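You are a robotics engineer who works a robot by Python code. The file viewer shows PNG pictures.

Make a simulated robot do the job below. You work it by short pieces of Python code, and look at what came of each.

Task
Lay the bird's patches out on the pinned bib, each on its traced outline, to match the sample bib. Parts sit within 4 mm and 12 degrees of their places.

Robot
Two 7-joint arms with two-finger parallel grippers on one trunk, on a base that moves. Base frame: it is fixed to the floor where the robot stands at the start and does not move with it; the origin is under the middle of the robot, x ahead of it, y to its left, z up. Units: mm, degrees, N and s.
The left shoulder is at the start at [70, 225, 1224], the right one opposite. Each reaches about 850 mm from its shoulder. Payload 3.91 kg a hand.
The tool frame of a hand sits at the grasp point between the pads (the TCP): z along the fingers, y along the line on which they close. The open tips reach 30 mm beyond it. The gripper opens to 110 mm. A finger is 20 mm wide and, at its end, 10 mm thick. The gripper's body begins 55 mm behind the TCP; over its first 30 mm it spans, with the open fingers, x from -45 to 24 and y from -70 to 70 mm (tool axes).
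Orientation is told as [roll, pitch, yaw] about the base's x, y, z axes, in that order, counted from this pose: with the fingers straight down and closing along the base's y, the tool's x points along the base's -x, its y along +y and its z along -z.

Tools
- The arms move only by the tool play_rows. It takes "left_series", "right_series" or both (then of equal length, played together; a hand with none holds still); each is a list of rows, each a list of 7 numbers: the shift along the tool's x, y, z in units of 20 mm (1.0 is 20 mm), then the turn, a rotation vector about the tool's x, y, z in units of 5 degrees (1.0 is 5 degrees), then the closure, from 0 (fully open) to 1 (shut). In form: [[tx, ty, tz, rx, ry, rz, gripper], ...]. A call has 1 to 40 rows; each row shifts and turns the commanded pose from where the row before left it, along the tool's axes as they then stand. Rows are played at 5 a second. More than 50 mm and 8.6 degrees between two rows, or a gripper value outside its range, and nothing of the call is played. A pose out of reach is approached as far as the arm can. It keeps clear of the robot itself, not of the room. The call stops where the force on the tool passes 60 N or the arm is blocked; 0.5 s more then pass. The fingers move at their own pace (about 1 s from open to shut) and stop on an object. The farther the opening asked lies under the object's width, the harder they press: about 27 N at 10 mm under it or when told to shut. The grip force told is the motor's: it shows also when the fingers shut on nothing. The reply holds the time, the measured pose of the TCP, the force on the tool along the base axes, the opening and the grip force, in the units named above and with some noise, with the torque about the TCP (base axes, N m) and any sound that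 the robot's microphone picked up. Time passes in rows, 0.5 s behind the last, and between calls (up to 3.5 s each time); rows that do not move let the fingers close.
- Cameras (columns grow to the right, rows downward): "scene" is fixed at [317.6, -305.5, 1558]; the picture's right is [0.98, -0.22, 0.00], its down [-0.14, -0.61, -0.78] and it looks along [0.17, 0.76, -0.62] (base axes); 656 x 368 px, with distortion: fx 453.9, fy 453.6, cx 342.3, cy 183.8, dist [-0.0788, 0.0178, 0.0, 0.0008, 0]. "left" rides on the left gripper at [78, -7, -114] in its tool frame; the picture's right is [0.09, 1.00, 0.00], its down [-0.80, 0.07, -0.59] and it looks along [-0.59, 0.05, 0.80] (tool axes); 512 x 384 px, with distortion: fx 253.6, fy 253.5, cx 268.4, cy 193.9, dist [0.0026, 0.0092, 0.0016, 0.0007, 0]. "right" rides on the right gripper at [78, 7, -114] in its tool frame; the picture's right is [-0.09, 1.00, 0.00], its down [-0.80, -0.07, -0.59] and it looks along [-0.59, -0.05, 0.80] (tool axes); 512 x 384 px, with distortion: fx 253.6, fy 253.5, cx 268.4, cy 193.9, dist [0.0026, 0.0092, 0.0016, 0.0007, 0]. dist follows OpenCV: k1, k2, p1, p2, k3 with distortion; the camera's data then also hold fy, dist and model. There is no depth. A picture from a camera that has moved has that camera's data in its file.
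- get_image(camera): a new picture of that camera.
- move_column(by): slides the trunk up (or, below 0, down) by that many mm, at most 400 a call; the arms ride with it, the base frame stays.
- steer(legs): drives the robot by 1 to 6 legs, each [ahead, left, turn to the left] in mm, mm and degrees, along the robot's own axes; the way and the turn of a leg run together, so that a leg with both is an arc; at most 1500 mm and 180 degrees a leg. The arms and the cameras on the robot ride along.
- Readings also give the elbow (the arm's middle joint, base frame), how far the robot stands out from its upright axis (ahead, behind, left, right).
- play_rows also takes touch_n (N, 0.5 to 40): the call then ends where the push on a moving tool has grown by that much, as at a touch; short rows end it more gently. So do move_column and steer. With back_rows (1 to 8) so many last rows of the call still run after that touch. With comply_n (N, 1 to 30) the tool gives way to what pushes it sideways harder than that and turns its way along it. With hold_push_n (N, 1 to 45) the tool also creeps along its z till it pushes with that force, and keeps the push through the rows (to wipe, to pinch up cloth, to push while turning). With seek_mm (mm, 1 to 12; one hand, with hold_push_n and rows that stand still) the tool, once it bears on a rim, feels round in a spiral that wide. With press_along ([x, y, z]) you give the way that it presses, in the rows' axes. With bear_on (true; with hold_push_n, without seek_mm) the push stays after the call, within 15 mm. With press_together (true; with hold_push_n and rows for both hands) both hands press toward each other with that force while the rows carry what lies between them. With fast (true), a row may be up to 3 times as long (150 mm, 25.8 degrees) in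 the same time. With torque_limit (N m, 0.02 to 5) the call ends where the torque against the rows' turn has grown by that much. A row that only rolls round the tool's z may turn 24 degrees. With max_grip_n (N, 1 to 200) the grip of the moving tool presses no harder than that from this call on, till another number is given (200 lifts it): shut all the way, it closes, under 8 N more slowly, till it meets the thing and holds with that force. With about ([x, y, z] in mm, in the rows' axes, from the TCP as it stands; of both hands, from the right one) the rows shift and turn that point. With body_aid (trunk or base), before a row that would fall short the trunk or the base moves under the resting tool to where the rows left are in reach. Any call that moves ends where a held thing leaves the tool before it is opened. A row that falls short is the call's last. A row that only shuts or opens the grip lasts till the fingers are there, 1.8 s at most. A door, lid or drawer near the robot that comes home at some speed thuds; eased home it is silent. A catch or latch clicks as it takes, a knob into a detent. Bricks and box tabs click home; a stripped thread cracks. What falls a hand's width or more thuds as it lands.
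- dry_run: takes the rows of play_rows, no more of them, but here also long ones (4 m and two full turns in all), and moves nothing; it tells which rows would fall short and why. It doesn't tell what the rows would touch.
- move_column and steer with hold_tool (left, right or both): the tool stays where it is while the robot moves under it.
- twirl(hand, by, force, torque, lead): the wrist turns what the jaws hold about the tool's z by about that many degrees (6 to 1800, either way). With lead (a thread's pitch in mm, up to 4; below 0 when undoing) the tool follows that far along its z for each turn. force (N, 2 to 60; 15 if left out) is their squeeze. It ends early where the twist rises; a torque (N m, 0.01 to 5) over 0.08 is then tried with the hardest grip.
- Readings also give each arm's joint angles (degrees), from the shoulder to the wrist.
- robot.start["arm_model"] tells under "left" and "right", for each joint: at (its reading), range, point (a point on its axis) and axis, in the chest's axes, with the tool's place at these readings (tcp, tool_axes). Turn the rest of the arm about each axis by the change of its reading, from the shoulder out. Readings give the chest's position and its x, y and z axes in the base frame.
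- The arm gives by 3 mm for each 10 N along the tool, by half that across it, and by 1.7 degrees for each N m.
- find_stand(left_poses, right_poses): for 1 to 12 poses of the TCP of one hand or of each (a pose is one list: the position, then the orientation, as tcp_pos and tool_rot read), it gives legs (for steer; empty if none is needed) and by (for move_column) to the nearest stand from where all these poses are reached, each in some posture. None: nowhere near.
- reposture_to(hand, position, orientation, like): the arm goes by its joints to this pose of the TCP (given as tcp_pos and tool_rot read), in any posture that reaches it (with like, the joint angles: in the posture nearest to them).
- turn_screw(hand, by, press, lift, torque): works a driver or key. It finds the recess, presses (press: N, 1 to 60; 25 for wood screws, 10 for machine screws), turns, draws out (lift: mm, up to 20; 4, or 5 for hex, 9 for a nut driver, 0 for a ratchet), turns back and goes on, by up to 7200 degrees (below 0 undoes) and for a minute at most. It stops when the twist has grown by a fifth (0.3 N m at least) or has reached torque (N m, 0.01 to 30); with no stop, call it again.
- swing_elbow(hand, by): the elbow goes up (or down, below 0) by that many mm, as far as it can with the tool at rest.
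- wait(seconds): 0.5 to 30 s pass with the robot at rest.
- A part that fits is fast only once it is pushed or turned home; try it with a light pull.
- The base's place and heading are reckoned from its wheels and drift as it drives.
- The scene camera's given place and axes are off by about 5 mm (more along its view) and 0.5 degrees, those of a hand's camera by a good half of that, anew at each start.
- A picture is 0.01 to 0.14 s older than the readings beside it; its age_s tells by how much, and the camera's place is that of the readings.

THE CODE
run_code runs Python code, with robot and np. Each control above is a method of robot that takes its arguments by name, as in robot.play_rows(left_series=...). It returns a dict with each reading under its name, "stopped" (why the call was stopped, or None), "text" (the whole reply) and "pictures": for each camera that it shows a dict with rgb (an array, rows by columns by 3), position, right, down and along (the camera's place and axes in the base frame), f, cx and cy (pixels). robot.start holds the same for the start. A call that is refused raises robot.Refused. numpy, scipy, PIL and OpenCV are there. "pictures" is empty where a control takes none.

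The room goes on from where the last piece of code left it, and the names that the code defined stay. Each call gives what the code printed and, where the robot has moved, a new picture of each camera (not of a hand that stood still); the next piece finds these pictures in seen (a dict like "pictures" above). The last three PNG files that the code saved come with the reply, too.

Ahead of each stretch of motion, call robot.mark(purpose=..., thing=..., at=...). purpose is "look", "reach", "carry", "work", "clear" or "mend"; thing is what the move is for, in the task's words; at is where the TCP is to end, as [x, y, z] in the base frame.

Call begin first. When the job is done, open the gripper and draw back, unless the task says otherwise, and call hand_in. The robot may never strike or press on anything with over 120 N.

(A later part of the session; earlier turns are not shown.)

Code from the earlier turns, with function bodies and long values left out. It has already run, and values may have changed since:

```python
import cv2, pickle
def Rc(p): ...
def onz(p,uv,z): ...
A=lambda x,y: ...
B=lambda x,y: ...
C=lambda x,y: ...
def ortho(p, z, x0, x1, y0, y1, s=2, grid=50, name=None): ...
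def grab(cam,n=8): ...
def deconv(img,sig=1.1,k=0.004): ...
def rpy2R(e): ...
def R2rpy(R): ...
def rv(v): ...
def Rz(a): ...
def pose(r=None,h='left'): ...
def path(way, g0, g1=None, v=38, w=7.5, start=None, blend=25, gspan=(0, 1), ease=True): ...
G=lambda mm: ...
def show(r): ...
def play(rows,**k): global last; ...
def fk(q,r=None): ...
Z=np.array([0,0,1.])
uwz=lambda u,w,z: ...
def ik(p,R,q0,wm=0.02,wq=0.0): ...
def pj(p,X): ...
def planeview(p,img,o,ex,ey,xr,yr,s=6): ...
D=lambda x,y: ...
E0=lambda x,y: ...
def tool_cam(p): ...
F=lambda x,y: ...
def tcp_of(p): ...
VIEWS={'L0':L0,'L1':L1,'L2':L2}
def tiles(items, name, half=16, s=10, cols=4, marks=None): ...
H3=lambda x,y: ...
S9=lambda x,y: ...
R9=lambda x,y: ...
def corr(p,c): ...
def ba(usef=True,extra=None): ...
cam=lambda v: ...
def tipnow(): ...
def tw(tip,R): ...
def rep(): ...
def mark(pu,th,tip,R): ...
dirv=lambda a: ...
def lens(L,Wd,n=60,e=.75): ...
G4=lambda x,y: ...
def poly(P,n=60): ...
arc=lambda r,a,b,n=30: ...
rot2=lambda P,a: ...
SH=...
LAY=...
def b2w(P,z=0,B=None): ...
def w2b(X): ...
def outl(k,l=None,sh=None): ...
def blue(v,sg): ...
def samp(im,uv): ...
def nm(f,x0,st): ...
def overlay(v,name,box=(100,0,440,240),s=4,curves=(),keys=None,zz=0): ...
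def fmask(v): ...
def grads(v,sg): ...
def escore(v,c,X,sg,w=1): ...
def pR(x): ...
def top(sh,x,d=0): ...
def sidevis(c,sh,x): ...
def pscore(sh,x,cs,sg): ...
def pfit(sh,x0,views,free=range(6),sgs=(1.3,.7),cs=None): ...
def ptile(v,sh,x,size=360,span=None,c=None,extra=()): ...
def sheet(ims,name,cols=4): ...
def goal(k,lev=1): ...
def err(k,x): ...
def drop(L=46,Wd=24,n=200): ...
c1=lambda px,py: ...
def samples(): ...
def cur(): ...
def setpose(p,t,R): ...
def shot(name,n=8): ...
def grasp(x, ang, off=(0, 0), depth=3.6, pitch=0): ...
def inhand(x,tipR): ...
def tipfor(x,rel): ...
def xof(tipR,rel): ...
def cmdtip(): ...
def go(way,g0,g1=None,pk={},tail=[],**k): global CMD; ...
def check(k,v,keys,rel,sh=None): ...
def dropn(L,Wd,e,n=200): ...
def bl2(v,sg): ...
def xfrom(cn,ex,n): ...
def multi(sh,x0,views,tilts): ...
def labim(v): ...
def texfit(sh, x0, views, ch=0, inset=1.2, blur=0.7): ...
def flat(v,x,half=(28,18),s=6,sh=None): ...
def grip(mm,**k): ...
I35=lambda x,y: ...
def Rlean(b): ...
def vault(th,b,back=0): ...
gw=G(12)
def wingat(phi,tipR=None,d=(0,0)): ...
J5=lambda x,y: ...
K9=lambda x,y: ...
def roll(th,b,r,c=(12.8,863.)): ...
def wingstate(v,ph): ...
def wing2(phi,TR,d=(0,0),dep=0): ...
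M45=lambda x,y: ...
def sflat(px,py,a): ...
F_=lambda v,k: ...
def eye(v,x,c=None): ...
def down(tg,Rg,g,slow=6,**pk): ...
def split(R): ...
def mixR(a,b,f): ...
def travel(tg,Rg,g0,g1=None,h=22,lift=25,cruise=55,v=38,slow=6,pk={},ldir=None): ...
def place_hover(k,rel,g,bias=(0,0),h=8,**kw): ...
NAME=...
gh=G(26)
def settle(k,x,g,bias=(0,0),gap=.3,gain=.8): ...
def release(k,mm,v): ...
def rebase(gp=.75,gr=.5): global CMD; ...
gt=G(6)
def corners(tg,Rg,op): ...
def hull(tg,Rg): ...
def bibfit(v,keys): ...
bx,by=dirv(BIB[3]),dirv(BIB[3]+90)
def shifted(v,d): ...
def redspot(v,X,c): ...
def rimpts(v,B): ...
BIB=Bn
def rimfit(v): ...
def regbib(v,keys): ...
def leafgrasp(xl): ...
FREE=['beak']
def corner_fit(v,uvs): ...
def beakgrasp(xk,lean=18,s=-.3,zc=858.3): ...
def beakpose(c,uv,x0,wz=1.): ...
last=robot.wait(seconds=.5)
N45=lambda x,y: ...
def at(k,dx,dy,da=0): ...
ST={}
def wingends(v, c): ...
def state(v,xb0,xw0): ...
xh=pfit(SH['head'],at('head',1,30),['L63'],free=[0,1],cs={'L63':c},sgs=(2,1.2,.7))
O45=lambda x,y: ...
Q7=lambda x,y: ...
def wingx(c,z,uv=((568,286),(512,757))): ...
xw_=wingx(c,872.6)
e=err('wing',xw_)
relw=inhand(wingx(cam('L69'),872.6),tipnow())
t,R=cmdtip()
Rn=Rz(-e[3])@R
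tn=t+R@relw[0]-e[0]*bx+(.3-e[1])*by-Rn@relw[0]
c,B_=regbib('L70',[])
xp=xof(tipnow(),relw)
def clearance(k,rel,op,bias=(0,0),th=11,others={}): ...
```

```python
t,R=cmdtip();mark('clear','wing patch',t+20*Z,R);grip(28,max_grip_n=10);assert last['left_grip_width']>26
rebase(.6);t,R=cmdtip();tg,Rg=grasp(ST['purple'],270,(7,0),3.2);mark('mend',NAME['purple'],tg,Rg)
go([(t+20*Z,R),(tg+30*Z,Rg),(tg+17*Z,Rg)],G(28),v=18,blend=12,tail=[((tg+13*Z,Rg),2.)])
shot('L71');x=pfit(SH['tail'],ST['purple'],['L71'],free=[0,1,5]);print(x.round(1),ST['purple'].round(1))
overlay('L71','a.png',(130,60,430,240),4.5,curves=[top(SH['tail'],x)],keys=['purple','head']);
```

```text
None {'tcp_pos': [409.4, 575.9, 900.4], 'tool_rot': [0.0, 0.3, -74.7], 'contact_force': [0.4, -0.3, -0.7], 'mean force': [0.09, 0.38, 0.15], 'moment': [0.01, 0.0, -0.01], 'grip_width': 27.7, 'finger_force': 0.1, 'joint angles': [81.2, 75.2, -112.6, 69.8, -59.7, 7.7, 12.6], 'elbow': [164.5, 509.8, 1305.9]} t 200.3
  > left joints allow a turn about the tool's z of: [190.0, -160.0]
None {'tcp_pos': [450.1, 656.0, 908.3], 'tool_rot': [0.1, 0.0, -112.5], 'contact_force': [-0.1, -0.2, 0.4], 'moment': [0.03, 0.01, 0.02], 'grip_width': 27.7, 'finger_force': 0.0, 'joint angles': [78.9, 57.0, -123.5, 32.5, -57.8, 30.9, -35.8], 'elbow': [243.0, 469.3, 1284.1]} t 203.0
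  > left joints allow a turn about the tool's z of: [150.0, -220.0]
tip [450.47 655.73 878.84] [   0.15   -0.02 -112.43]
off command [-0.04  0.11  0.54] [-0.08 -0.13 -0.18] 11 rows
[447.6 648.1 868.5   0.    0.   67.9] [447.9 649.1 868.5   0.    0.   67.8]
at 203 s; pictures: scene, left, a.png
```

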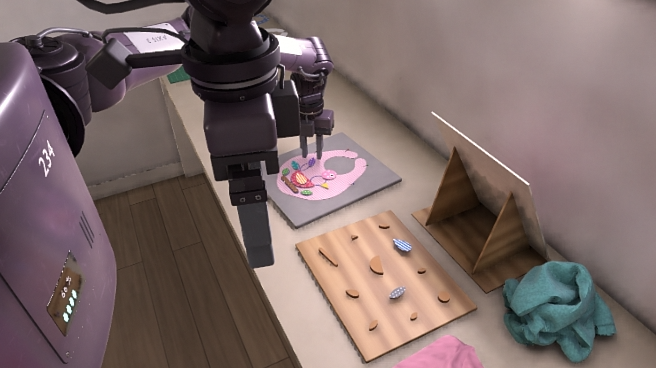

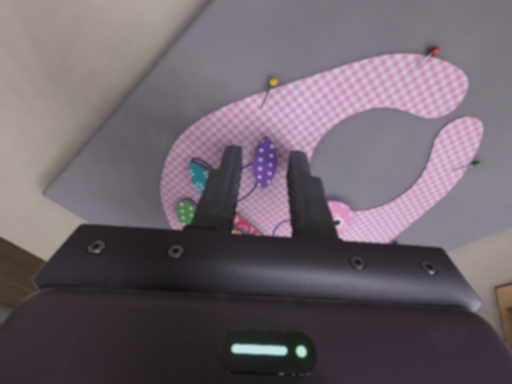

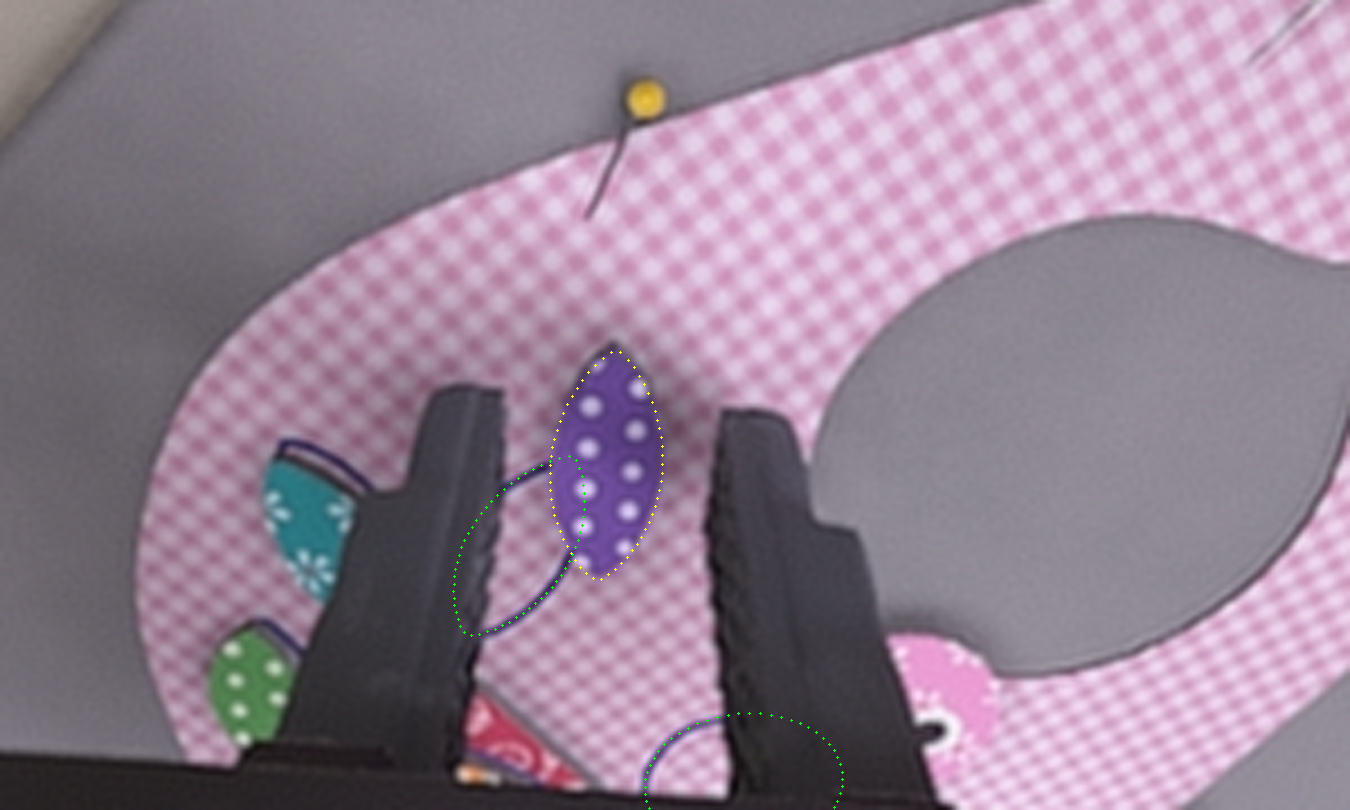

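```python
rebase(.6);x[:2]=(2*x[:2]+ST['purple'][:2])/3;x[2]=868.2;tg,Rg=grasp(x,270,(7,0),2.9);down(tg,Rg,G(28),slow=8,touch_n=2.);print(tg.round(1))
if not last['stopped'] and last['left_contact_force'][2]<1.3 and tipnow()[0][2]<866.5:
    grip(6,max_grip_n=7);shot('L72');x=pfit(SH['tail'],x,['L72'],free=[0,1,5]);t,R=rep();rel=inhand(x,(t,R));print(x.round(1),rel[0].round(1))
    print([clearance('purple',rel,op,(.6,.4),others={'teal':(0,-2),'body':(0,.7)}) for op in(16,20)])
    sheet([ptile('L72',SH['tail'],x,500)],'a.png',1)
```

```text
None {'tcp_pos': [451.9, 654.8, 893.3], 'tool_rot': [0.1, 0.1, -112.0], 'contact_force': [0.2, 0.1, 0.1], 'moment': [-0.02, -0.01, -0.01], 'grip_width': 27.7, 'finger_force': 0.2, 'joint angles': [75.8, 55.1, -123.3, 29.7, -55.9, 32.6, -34.5], 'elbow': [246.3, 462.9, 1273.1]} t 205.4
  > left joints allow a turn about the tool's z of: [150.0, -220.0]
tip [451.61 654.83 863.93] [   0.1    -0.   -111.94]
off command [ 1.28 -0.12 -1.37] [-0.04 -0.09  0.2 ] 6 rows
[450.3 654.9 865.3]
None {'tcp_pos': [450.3, 656.3, 895.1], 'tool_rot': [-0.2, 0.0, -112.0], 'contact_force': [0.5, -0.4, 2.6], 'mean force': [0.15, -0.1, 0.55], 'moment': [0.06, -0.01, 0.02], 'grip_width': 16.6, 'finger_force': 6.3, 'joint angles': [75.5, 54.5, -123.7, 28.6, -55.9, 33.3, -34.6], 'elbow': [249.7, 459.2, 1268.8]} t 207.0
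  > left joints allow a turn about the tool's z of: [150.0, -220.0]
tip [450.04 656.01 864.95] [  -0.19   -0.05 -112.  ]
[447.3 649.  868.2   0.    0.   70. ] [-7.5  0.1 -3.2]
[{'teal': 3.3, 'body': 21.7}, {'teal': 2.2, 'body': 22.3}]
at 207 s; pictures: scene, left, a.png
```

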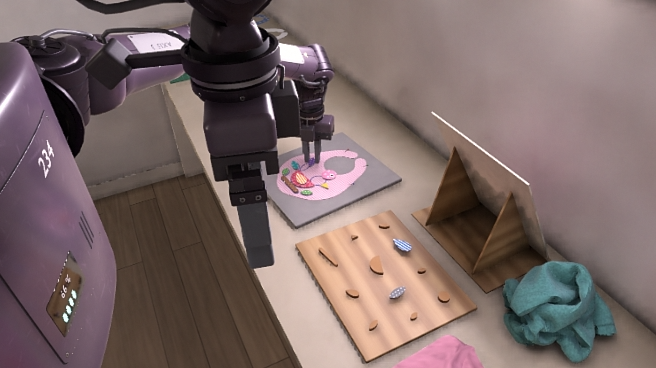

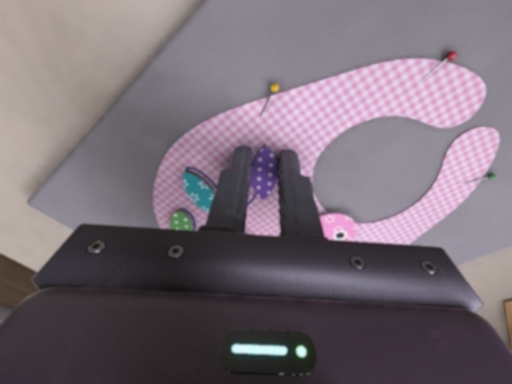

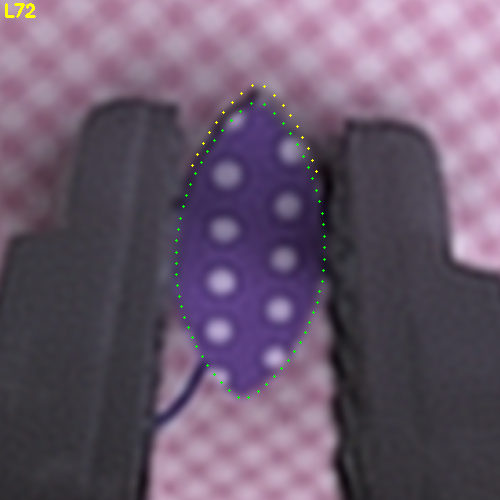

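```python
rebase(.6);t,R=cmdtip();pb=(.4,.5);tp,Rp=tipfor(at('purple',*pb),rel);mark('mend',NAME['purple'],tp,Rp)
go([(t+10*Z,R),(tp+10*Z,Rp)],gt,v=9,w=6,blend=4,tail=[((tp+6*Z,Rp),2.)])
x,c=check('purple','L73',[],rel)
if np.hypot(*(err('purple',x)[:2]-pb))<3.5:
    settle('purple',x,gt,pb,gain=.75,gap=.6)
    x,c=check('purple','L74',[],rel)
    sheet([ptile('L74',SH['tail'],x,900,span=80,c=c,extra=[b2w(outl(k)) for k in('purple','teal','head')])],'a.png',1)
```

```text
None {'tcp_pos': [434.0, 639.1, 898.8], 'tool_rot': [-0.1, 0.0, -138.3], 'contact_force': [0.0, -0.2, -0.7], 'moment': [-0.02, 0.02, -0.01], 'grip_width': 16.6, 'finger_force': 6.9, 'joint angles': [83.6, 63.3, -126.5, 46.4, -54.7, 25.1, -56.0], 'elbow': [215.0, 485.6, 1298.4]} t 209.9
  > left joints allow a turn about the tool's z of: [120.0, -260.0]
tip [434.17 639.08 869.65] [  -0.12   -0.   -138.28]
off command [-0.36 -1.95 -1.6 ] [-0.02 -0.07  0.02] 10 rows
L73 bib shift [-1.39 -0.64  0.    0.  ]
predicted [2.   0.97 8.69 0.02] seen [ 1.79  0.72  8.69 -0.74]
None {'tcp_pos': [433.5, 639.9, 896.6], 'tool_rot': [-0.1, 0.0, -138.3], 'contact_force': [-0.6, -0.1, -0.1], 'moment': [-0.01, -0.02, 0.02], 'grip_width': 16.6, 'finger_force': 6.5, 'joint angles': [82.8, 63.1, -126.4, 45.9, -54.2, 25.3, -55.9], 'elbow': [220.2, 487.5, 1298.2]} t 210.9
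  > left joints allow a turn about the tool's z of: [120.0, -260.0]
tip [433.28 640.19 867.11] [  -0.12   -0.01 -138.25]
off command [-0.71 -1.75 -0.35] [-0.03 -0.07  0.04] 4 rows
L74 bib shift [-0.47 -0.43  0.    0.  ]
predicted [ 0.5  -0.38  6.15  0.04] seen [ 0.19 -0.54  6.15 -0.41]
at 211 s; pictures: scene, left, a.png
```

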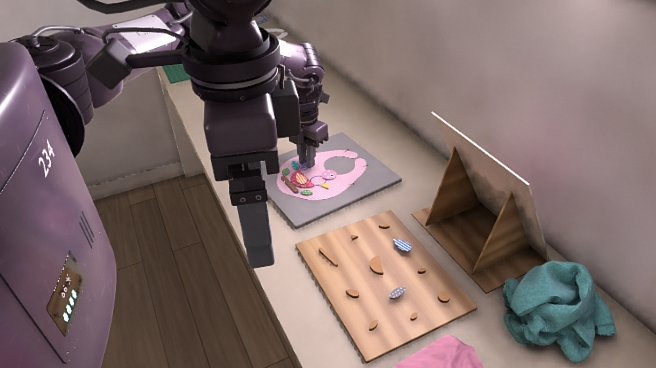

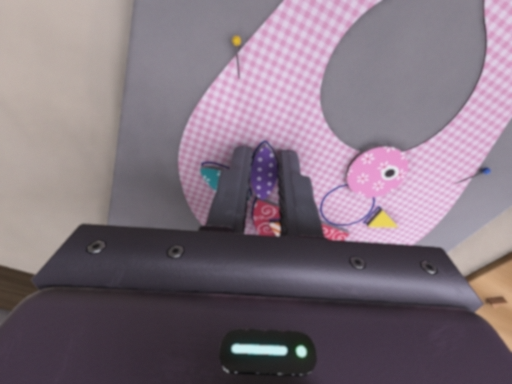

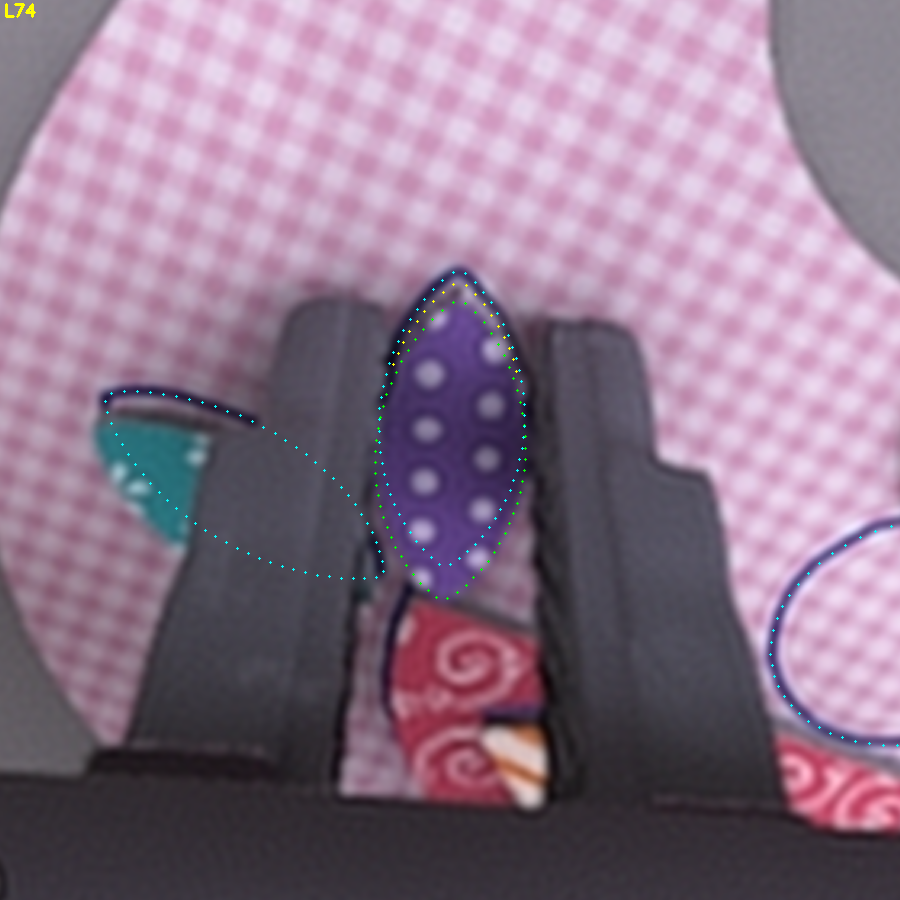

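```python
print(FREE)
FREE=[]
img,e=release('purple',20,'L75')
from PIL import Image
print(type(img))
try:
    Image.fromarray(np.asarray(img).astype('u1')).save('/tmp/r.png')
except Exception as ex: print(ex)
```

```text
['beak']
None {'tcp_pos': [434.1, 640.9, 896.8], 'tool_rot': [-0.1, -0.1, -138.3], 'contact_force': [0.0, 0.1, -0.8], 'mean force': [0.14, -0.21, 0.26], 'moment': [0.01, -0.05, 0.05], 'grip_width': 20.4, 'finger_force': 0.0, 'joint angles': [82.8, 62.9, -126.5, 45.5, -54.3, 25.7, -56.1], 'elbow': [219.0, 485.2, 1298.0]} t 211.6
  > left joints allow a turn about the tool's z of: [120.0, -260.0]
L75 bib shift [-0.58 -0.06  0.    0.  ]
released purple [-0.49  1.24  4.3  -0.52]
<class 'numpy.ndarray'>
at 212 s; pictures: scene, left, r.png
```

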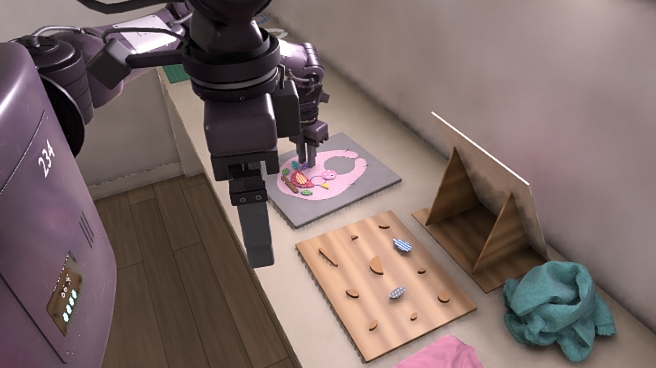

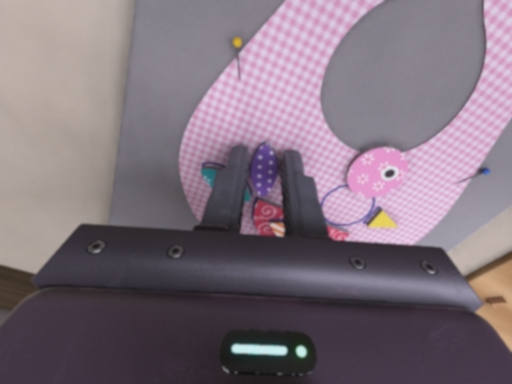

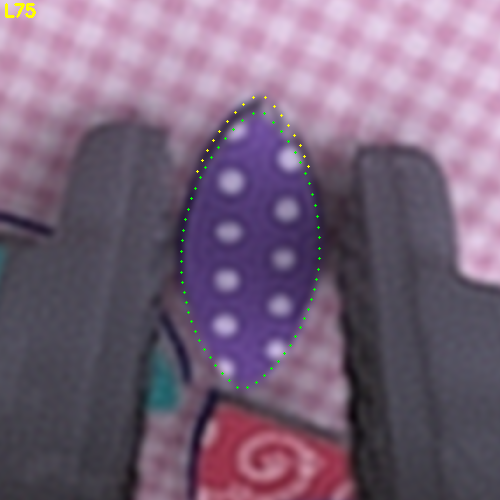

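```python
c,B=regbib('L75',[])
xh=pfit(SH['head'],ST['head'],['L75'],free=[0,1],cs={'L75':c});print(err('head',xh),eye('L75',xh,c), BIB[3]+LAY['head'][3])
print(LAY)
print(np.ptp(SH['head'],axis=0), SH['head'].min(0),SH['head'].max(0))
tg,Rg=grasp(ST['head'],31,7*dirv(121)[:2],2.9);print(tg,R2rpy(Rg))
relh=inhand(ST['head'],(tg,Rg))
for op in (38,39,41.5,43):
    print(op,clearance('head',relh,op,(-.3,.8),others={'beak':np.array([1.4,.4]),'body':np.array([0,.6]),'wing':np.array([0,0.])}))
# clearance at pick
for op in (44,48):
    P=w2b(np.array([tg+Rg@[a,s*b,0] for s in(-1,1) for a in np.linspace(-10,10,21) for b in np.linspace(op/2,op/2+11,11)]))
    print(op,{o_:round(min(-cv2.pointPolygonTest((outl(o_)).astype('f4'),(float(a),float(b)),True) for a,b in P),1) for o_ in ['beak','body','purple']})
Image.fromarray(ptile('L75',SH['head'],xh,500,c=c,span=70).astype('u1')).save('/tmp/r.png')
print(cmdtip(),tipnow())
```

```text
L75 bib shift [-0.58 -0.06  0.    0.  ]
[-1.93 34.15  4.3  -1.04] (np.float64(-70.05492429759836), np.float64(7.97347782904188)) -68.29047595509364
{'body': ('body', 0, 0, 0), 'head': ('head', 24, 20.2, 0), 'beak': ('beak', 52.35, 21.1, 0), 'branch': ('branch', 0, -47, 0), 'leafL': ('leaf', -50.8, -29.9, 134.5), 'leafR': ('leaf', 50.7, -29.8, 45.5), 'teal': ('tail', -62.5, 5.2, -15), 'purple': ('tail', -44, 23.3, 112), 'wing': ('wing', -0.8, -16, -7.8)}
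[37.89591601 37.89591601] [-18.94795801 -18.94795801] [18.94795801 18.94795801]
[485.05075568 591.53196055 865.5994732 ] [   0.            0.         -128.33131008]
38 {'beak': 1.2, 'body': 2.4, 'wing': 7.8}
39 {'beak': 1.2, 'body': 2.1, 'wing': 7.5}
41.5 {'beak': 1.2, 'body': 1.5, 'wing': 7.0}
43 {'beak': 1.1, 'body': 1.1, 'wing': 6.7}
44 {'beak': 32.1, 'body': 34.3, 'purple': 30.4}
48 {'beak': 33.0, 'body': 33.3, 'purple': 28.4}
(array([433.9941066 , 641.93813329, 867.46203323]), array([[ 0.7465422 ,  0.66533225, -0.00278354],
       [ 0.6653376 , -0.74654012,  0.00192992],
       [-0.00079399, -0.00329276, -0.99999426]])) (array([433.76714959, 641.10825524, 866.87263789]), array([[ 0.74638047,  0.66551379, -0.00275396],
       [ 0.66551683, -0.7463828 ,  0.00026052],
       [-0.00188213, -0.00202725, -0.99999617]]))
at 212 s; pictures: r.png
```

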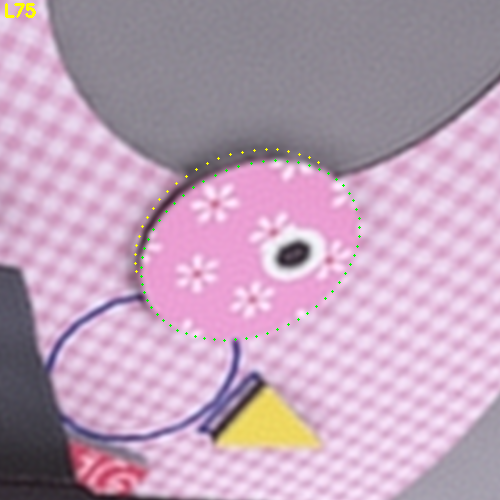

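```python
ST['purple']=at('purple',-.49,1.24,-.5)
xh=ST['head'].copy();xh[:2]=(xh[:2]*2+pfit(SH['head'],ST['head'],['L75'],free=[0,1],cs={'L75':c})[:2])/3
tg,Rg=grasp(xh,31,7*dirv(121)[:2],2.9)
rebase(.6);t,R=cmdtip()
mark('mend',NAME['head'],tg,Rg)
m=(t+tg)/2+30*Z
go([(t+16*Z,R),(m,mixR(R,Rg,.5)),(tg+22*Z,Rg)],G(20),G(48),gspan=(.35,.7),tail=[((tg+12*Z,Rg),5.)],v=14)
shot('L76');c,B=regbib('L76',[])
x1=pfit(SH['head'],xh,['L76'],free=[0,1],cs={'L76':c});print(err('head',x1),eye('L76',x1,c),B-BIB)
Image.fromarray(ptile('L76',SH['head'],x1,600,c=c,span=80).astype('u1')).save('/tmp/r.png')
```

```text
None {'tcp_pos': [485.6, 591.1, 907.6], 'tool_rot': [0.2, 0.1, -128.4], 'contact_force': [0.4, -0.3, 0.3], 'moment': [-0.04, 0.02, 0.01], 'grip_width': 48.1, 'finger_force': 0.0, 'joint angles': [83.0, 57.1, -121.3, 45.2, -58.7, 22.1, -42.8], 'elbow': [243.9, 468.9, 1297.1]} t 214.4
  > left joints allow a turn about the tool's z of: [140.0, -240.0]
tip [485.05 591.18 877.17] [   0.14    0.08 -128.38]
off command [-0.31 -0.42 -0.43] [-0.03 -0.16 -0.05] 11 rows
L76 bib shift [-0.28  0.07  0.    0.  ]
[-1.16 33.8   4.3  -1.04] (np.float64(-68.90731149264778), np.float64(7.9188591341394075)) [-0.276766    0.06626634  0.          0.        ]
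at 214 s; pictures: scene, left, r.png
```

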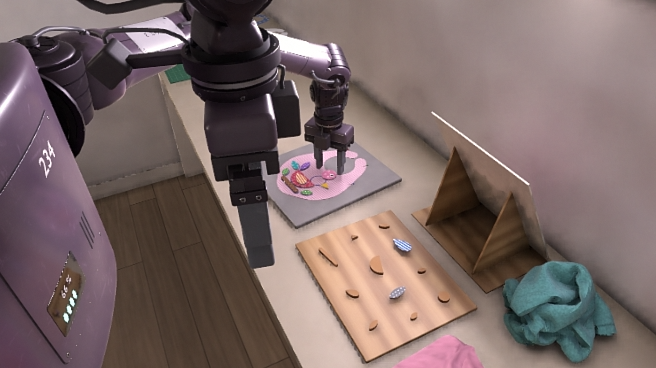

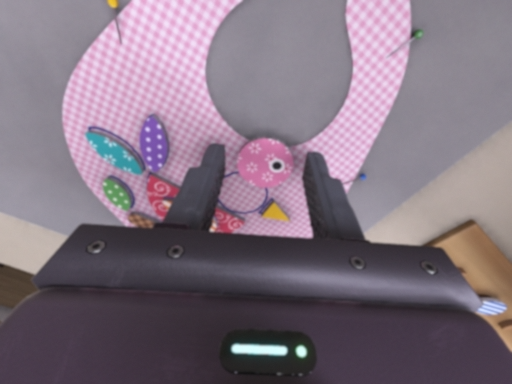

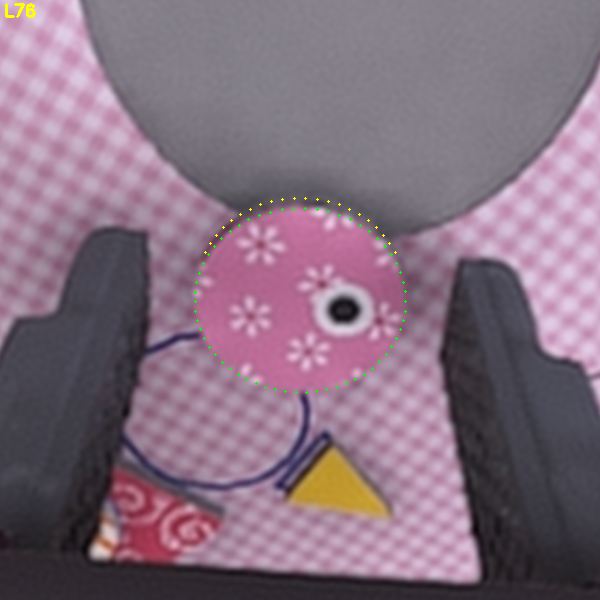

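```python
x1[5]=-69.1;x1[:3]+=(B-BIB)[:3]*.5
tg,_=grasp(x1,31,7*dirv(121)[:2],2.8)
rebase(.6);mark('mend',NAME['head'],tg,Rg)
down(tg,Rg,G(48),slow=5,touch_n=2)
print(last['stopped'],last['left_contact_force'])
if not last['stopped'] and abs(last['left_contact_force'][2])<2:
    grip(26,max_grip_n=7)
    shot('L77');c,B=regbib('L77',[])
    x2=pfit(SH['head'],x1,['L77'],free=[0,1],cs={'L77':c});print(err('head',x2),eye('L77',x2,c),B-BIB)
    Image.fromarray(ptile('L77',SH['head'],x2,600,c=c,span=80).astype('u1')).save('/tmp/r.png')
```

```text
None {'tcp_pos': [487.1, 590.6, 893.9], 'tool_rot': [0.2, 0.0, -128.4], 'contact_force': [1.1, 0.6, 1.1], 'moment': [0.01, 0.01, -0.01], 'grip_width': 48.1, 'finger_force': 0.1, 'joint angles': [80.7, 55.4, -121.2, 42.8, -57.2, 23.3, -42.5], 'elbow': [249.2, 461.3, 1289.3]} t 215.9
  > left joints allow a turn about the tool's z of: [140.0, -250.0]
tip [486.31 590.6  864.81] [   0.13   -0.   -128.43]
off command [ 0.52 -0.34 -0.89] [-0.09 -0.1  -0.1 ] 6 rows
None [1.1, 0.6, 1.1]
None {'tcp_pos': [486.5, 591.8, 894.9], 'tool_rot': [-0.2, 0.0, -128.4], 'contact_force': [-0.2, 0.3, 1.7], 'mean force': [-0.24, 0.04, 0.28], 'moment': [-0.02, 0.0, -0.01], 'grip_width': 37.5, 'finger_force': 7.4, 'joint angles': [80.5, 54.8, -121.5, 41.9, -57.5, 23.7, -42.7], 'elbow': [251.1, 456.6, 1287.2]} t 217.5
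  > left joints allow a turn about the tool's z of: [140.0, -250.0]
L77 bib shift [-0.73  0.38  0.    0.  ]
[-0.69 34.51  4.3  -0.81] (np.float64(-69.20493699577206), np.float64(7.990920550958037)) [-0.73307419  0.38445138  0.          0.        ]
at 218 s; pictures: scene, left, r.png
```

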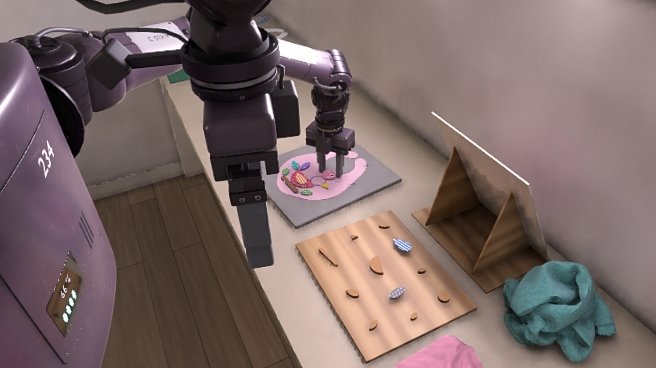

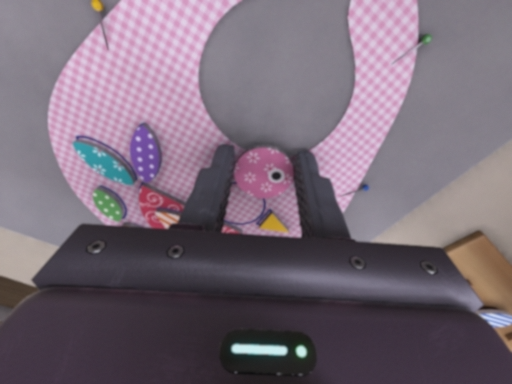

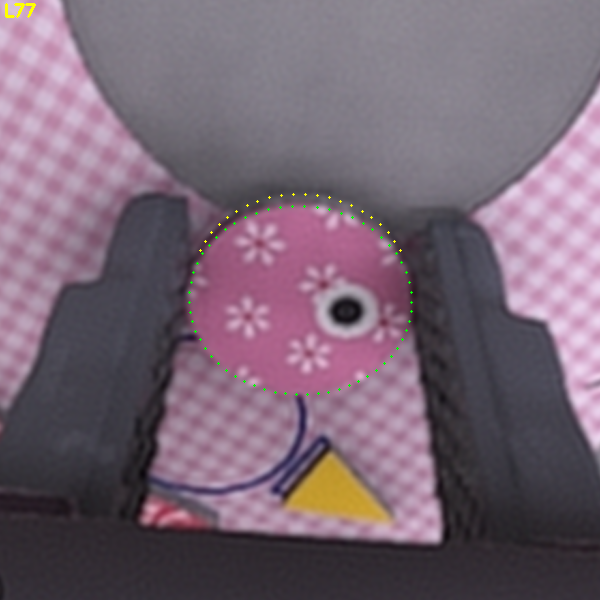

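```python
xr=x2.copy();xr[:3]+=(B-BIB)[:3];xr[5]=-69.15
rel=inhand(xr,tipnow());print(rel[0])
oth={'beak':np.array([1.4,.4]),'body':np.array([0,.6])}
for b_ in [(-.3,.8),(-.6,1.),(0,0),(-.6,1.3)]:
    print(b_,clearance('head',rel,37.5,b_,others=oth),clearance('head',rel,41.5,b_,others=oth))
tp,Rp=tipfor(at('head',-.4,1.0),rel);print(tp,R2rpy(Rp))
rebase(.6);t,R=cmdtip()
mark('mend',NAME['head'],tp,Rp)
go([(t+9*Z,R),((t+tp)/2+12*Z,mixR(R,Rp,.5)),(tp+8*Z,Rp)],gh,v=7)
shot('L78');c,B=regbib('L78',[])
xp=xof(tipnow(),rel);xp[:3]-=(B-BIB)[:3]
x3=pfit(SH['head'],xp,['L78'],free=[0,1],cs={'L78':c});print(err('head',xp),err('head',x3),eye('L78',x3,c))
Image.fromarray(ptile('L78',SH['head'],x3,700,c=c,span=80).astype('u1')).save('/tmp/r.png')
```

```text
[-7.57677199 -0.02419479 -2.82702833]
(-0.3, 0.8) {'beak': 1.7, 'body': 3.1} {'beak': 1.7, 'body': 2.1}
(-0.6, 1.0) {'beak': 2.0, 'body': 3.3} {'beak': 2.0, 'body': 2.3}
(0, 0) {'beak': 0.8, 'body': 2.3} {'beak': 0.8, 'body': 1.3}
(-0.6, 1.3) {'beak': 2.3, 'body': 3.6} {'beak': 2.3, 'body': 2.6}
[456.03727907 578.55543557 865.67410332] [  -0.16976774    0.01298902 -127.46978128]
None {'tcp_pos': [458.1, 577.8, 903.3], 'tool_rot': [-0.2, 0.0, -127.4], 'contact_force': [0.8, 0.3, -0.3], 'moment': [0.02, 0.01, 0.02], 'grip_width': 37.5, 'finger_force': 7.2, 'joint angles': [84.2, 64.5, -119.0, 57.5, -58.9, 15.2, -39.4], 'elbow': [215.9, 489.1, 1305.8]} t 219.7
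  > left joints allow a turn about the tool's z of: [140.0, -230.0]
tip [457.3  577.55 873.61] [  -0.16   -0.05 -127.43]
off command [ 1.26 -1.01 -0.06] [-0.05  0.03  0.04] 9 rows
L78 bib shift [ 0.04 -0.02  0.    0.  ]
[ 0.97  1.78 12.24  0.04] [ 0.73  1.8  12.24  0.04] (np.float64(-69.46659669832133), np.float64(8.200341311417429))
at 220 s; pictures: scene, left, r.png
```

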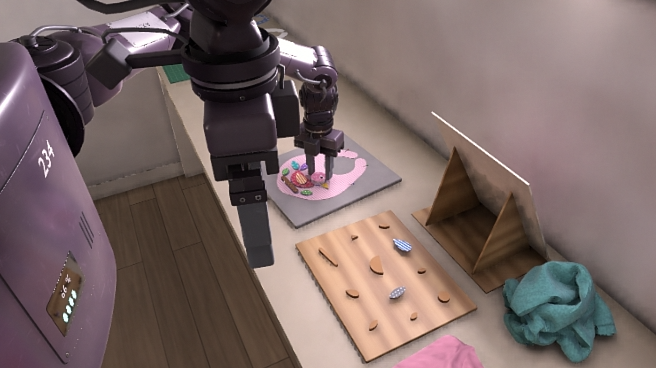

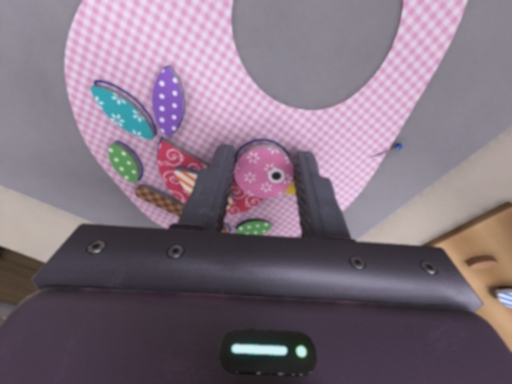

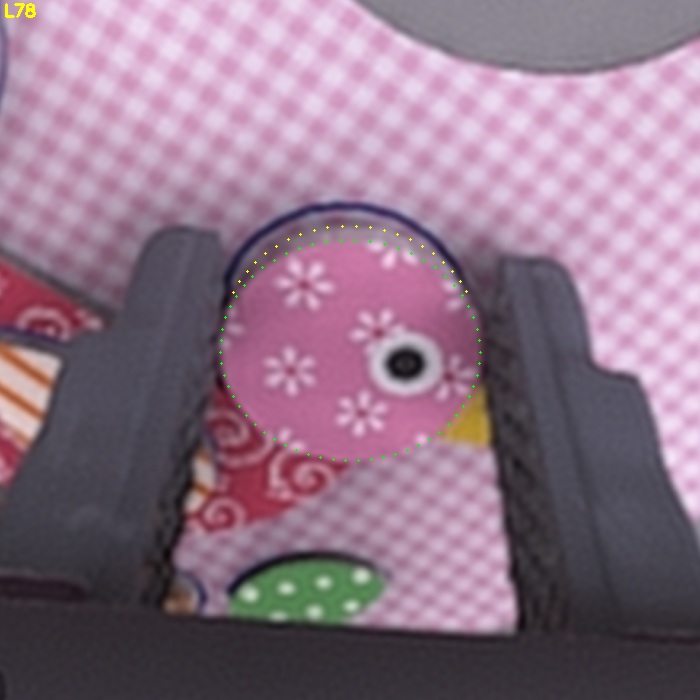

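```python
settle('head',x3,gh,bias=(-.3,1.2),gap=1.0,gain=.55)
shot('L79');c,B=regbib('L79',[])
xp=xof(tipnow(),rel);xp[:3]-=(B-BIB)[:3]
x4=pfit(SH['head'],xp,['L79'],free=[0,1],cs={'L79':c});print(err('head',xp),err('head',x4),eye('L79',x4,c))
Image.fromarray(ptile('L79',SH['head'],x4,700,c=c,span=80).astype('u1')).save('/tmp/r.png')
e=err('head',x4);print(clearance('head',rel,37.5,e[:2],others=oth),clearance('head',rel,41.5,e[:2],others=oth))
```

```text
None {'tcp_pos': [455.5, 578.2, 895.9], 'tool_rot': [-0.2, -0.1, -127.4], 'contact_force': [0.0, 0.8, 0.6], 'moment': [0.01, 0.01, 0.02], 'grip_width': 37.5, 'finger_force': 7.2, 'joint angles': [83.0, 64.1, -119.0, 56.8, -57.9, 15.5, -39.4], 'elbow': [213.1, 486.2, 1301.8]} t 221.1
  > left joints allow a turn about the tool's z of: [140.0, -230.0]
tip [455.46 578.52 866.3 ] [  -0.15   -0.13 -127.4 ]
off command [-0.07 -0.44 -0.43] [-0.12  0.07  0.07] 6 rows
L79 bib shift [ 0.42 -0.22  0.    0.  ]
[-0.94  0.15  4.95  0.07] [-0.98 -0.11  4.95  0.07] (np.float64(-67.00634818498841), np.float64(8.171166955301612))
{'beak': 1.2, 'body': 2.2} {'beak': 1.2, 'body': 1.2}
at 221 s; pictures: scene, left, r.png
```

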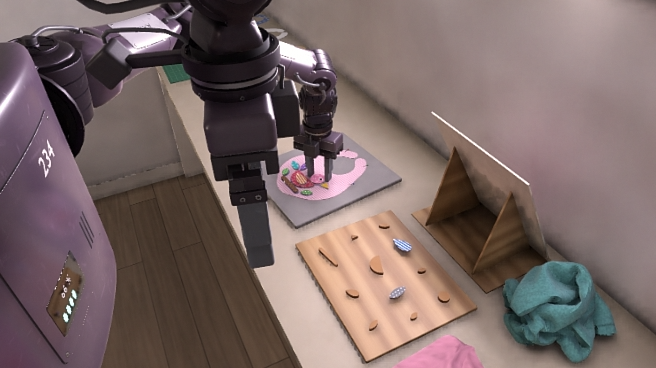

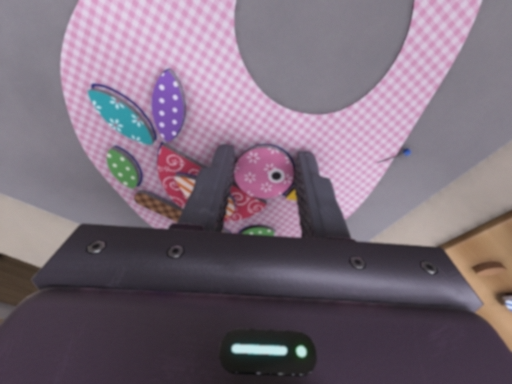

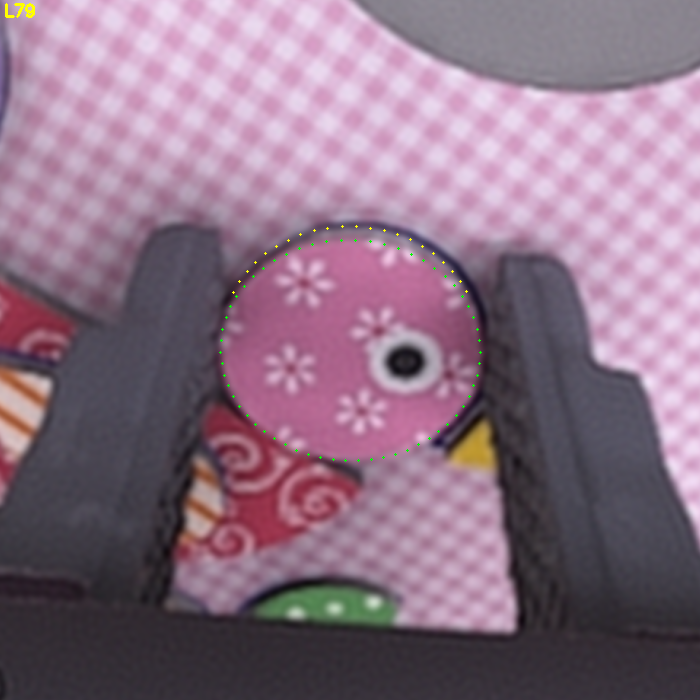

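```python
ims=[]
for v in ['L77','L78','L79']:
    a=np.clip(VIEWS[v]['dc'],0,255).astype('u1')[132:232,215:315]
    ims.append(cv2.resize(a,None,fx=6,fy=6,interpolation=cv2.INTER_CUBIC))
Image.fromarray(np.hstack(ims)).save('/tmp/r.png')
# affine ECC on head's face
m=np.zeros((384,512),'u1');cv2.circle(m,(264,172),21,1,-1)
def gimg(v):
    g=VIEWS[v]['avg'].mean(2).astype('f4');return g/cv2.GaussianBlur(g,(0,0),4)
for v in ['L78','L79']:
    W=np.eye(2,3,dtype='f4');cc,W=cv2.findTransformECC(gimg('L77'),gimg(v),W,cv2.MOTION_AFFINE,(3,100,1e-6),m,1);print(v,cc,W[:,:2].round(4),(W@[264,172,1]-[264,172]).round(2))
xb=pfit(SH['body'],goal('body'),['L79'],free=[0,1,5],cs={'L79':c});print(err('body',xb))
for k in ['purple','teal','leafL']:
    print(k,err(k,pfit(SH[LAY[k][0]],goal(k),['L79'],free=[0,1,5],cs={'L79':c})))
print(SH['body'].min(0),SH['body'].max(0))
```

```text
L78 0.9965529450549366 [[ 1.0033 -0.0027]
 [ 0.0013  1.0014]] [-0.   -0.04]
L79 0.9969638317096503 [[ 1.0022 -0.0022]
 [ 0.0001  1.0017]] [-0.   -0.02]
[ 0.77  1.03  4.3  -0.49]
purple [0.26 0.33 4.3  0.01]
teal [ 0.24 -1.51  4.3  -0.06]
leafL [-0.83 -0.35  4.3   1.41]
[-38.93970664 -38.94280314] [38.9420061  0.       ]
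at 221 s; pictures: r.png
```

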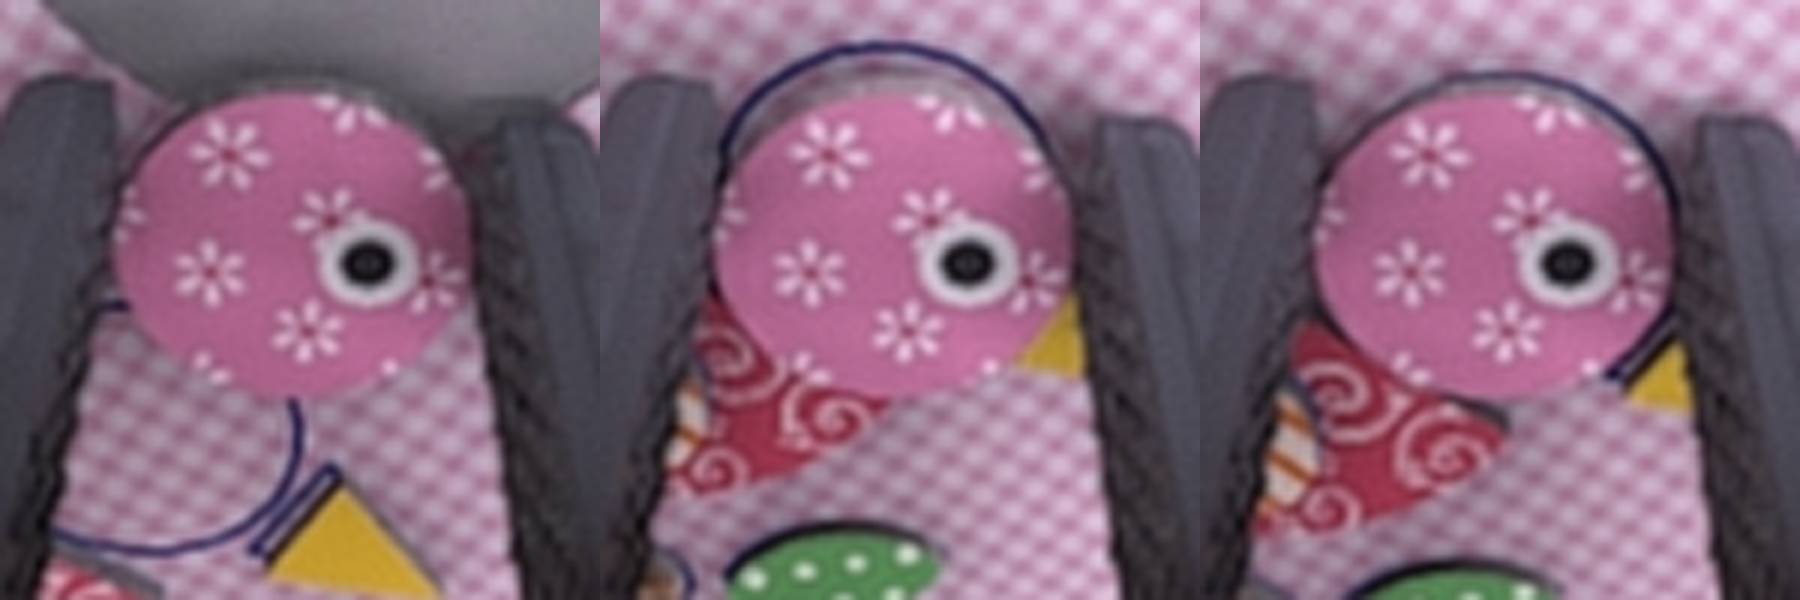

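```python
img,e=release('head',41.2,'L80')
Image.fromarray(img.astype('u1')).save('/tmp/r.png')
```

```text
None {'tcp_pos': [456.4, 578.9, 895.1], 'tool_rot': [-0.2, -0.1, -127.4], 'contact_force': [1.2, 0.4, 0.3], 'mean force': [0.02, 0.12, 0.02], 'moment': [0.01, 0.0, -0.01], 'grip_width': 41.4, 'finger_force': 0.1, 'joint angles': [83.0, 64.0, -119.0, 56.8, -57.9, 15.6, -39.4], 'elbow': [216.5, 485.3, 1302.4]} t 221.8
  > left joints allow a turn about the tool's z of: [140.0, -230.0]
L80 bib shift [ 0.34 -0.55  0.    0.  ]
released head [-0.76  0.67  4.3   0.  ]
at 222 s; pictures: scene, left, r.png
```

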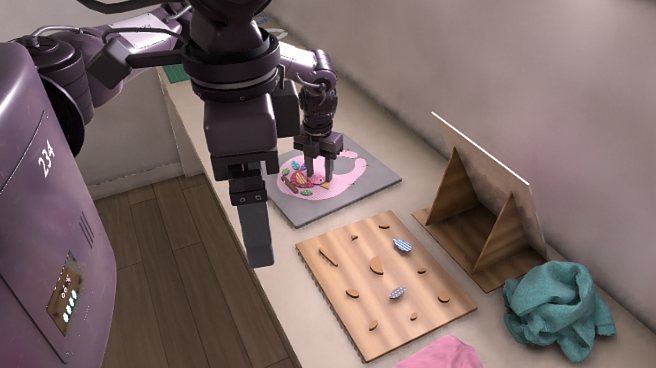

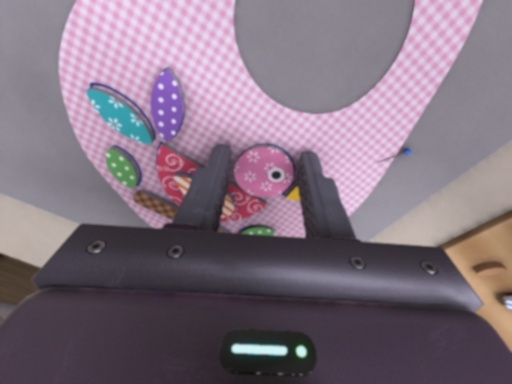

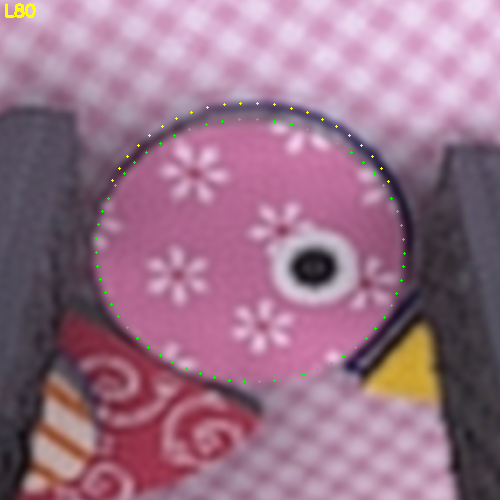

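```python
rebase(.6);t,R=cmdtip()
tf=t+120*Z
mark('clear',NAME['head'],tf,R)
go([(t+30*Z,R),(tf,R)],G(41.2),0.,gspan=(.35,.9),v=16)
shot('L81',12);c,B=regbib('L81',[])
RES={};tiles=[]
for k in LAY:
    s=SH[LAY[k][0]];x=pfit(s,goal(k,2 if k=='wing' else 1),['L81'],free=[0,1] if k=='head' else [0,1,5],cs={'L81':c})
    if k=='head': x[5]=eye('L81',x,c)[0]
    RES[k]=x;print(k,err(k,x));tiles.append(ptile('L81',s,x,400,c=c,span=60 if k not in('body','branch') else 100))
Image.fromarray(np.vstack([np.hstack(tiles[i:i+3]) for i in(0,3,6)]).astype('u1')).save('/tmp/r.png')
```

```text
None {'tcp_pos': [454.4, 577.4, 1017.1], 'tool_rot': [-0.1, -0.1, -127.4], 'contact_force': [-0.2, 0.2, 0.8], 'moment': [0.0, 0.0, 0.01], 'grip_width': 109.7, 'finger_force': 0.1, 'joint angles': [100.1, 72.3, -114.2, 66.1, -77.7, 8.6, -43.4], 'elbow': [176.2, 503.3, 1340.1]} t 224.2
  > left joints allow a turn about the tool's z of: [130.0, -220.0]
tip [454.63 577.   986.79] [  -0.04   -0.11 -127.35]
off command [-0.99 -1.28  0.26] [-0.11 -0.08  0.04] 10 rows
L81 bib shift [0.01 0.35 0.   0.  ]
body [0.87 0.75 4.3  0.01]
head [-0.45  0.03  4.3   2.66]
beak [1.4  0.78 4.3  2.56]
branch [-0.83  0.83  4.3  -0.  ]
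leafL [-0.84 -0.43  4.3   1.69]
leafR [0.05 0.63 4.3  1.31]
teal [ 0.41 -1.89  4.3   0.54]
purple [0.36 0.09 4.3  1.78]
wing [ 0.65  0.69  8.6  -0.46]
at 224 s; pictures: scene, left, r.png
```

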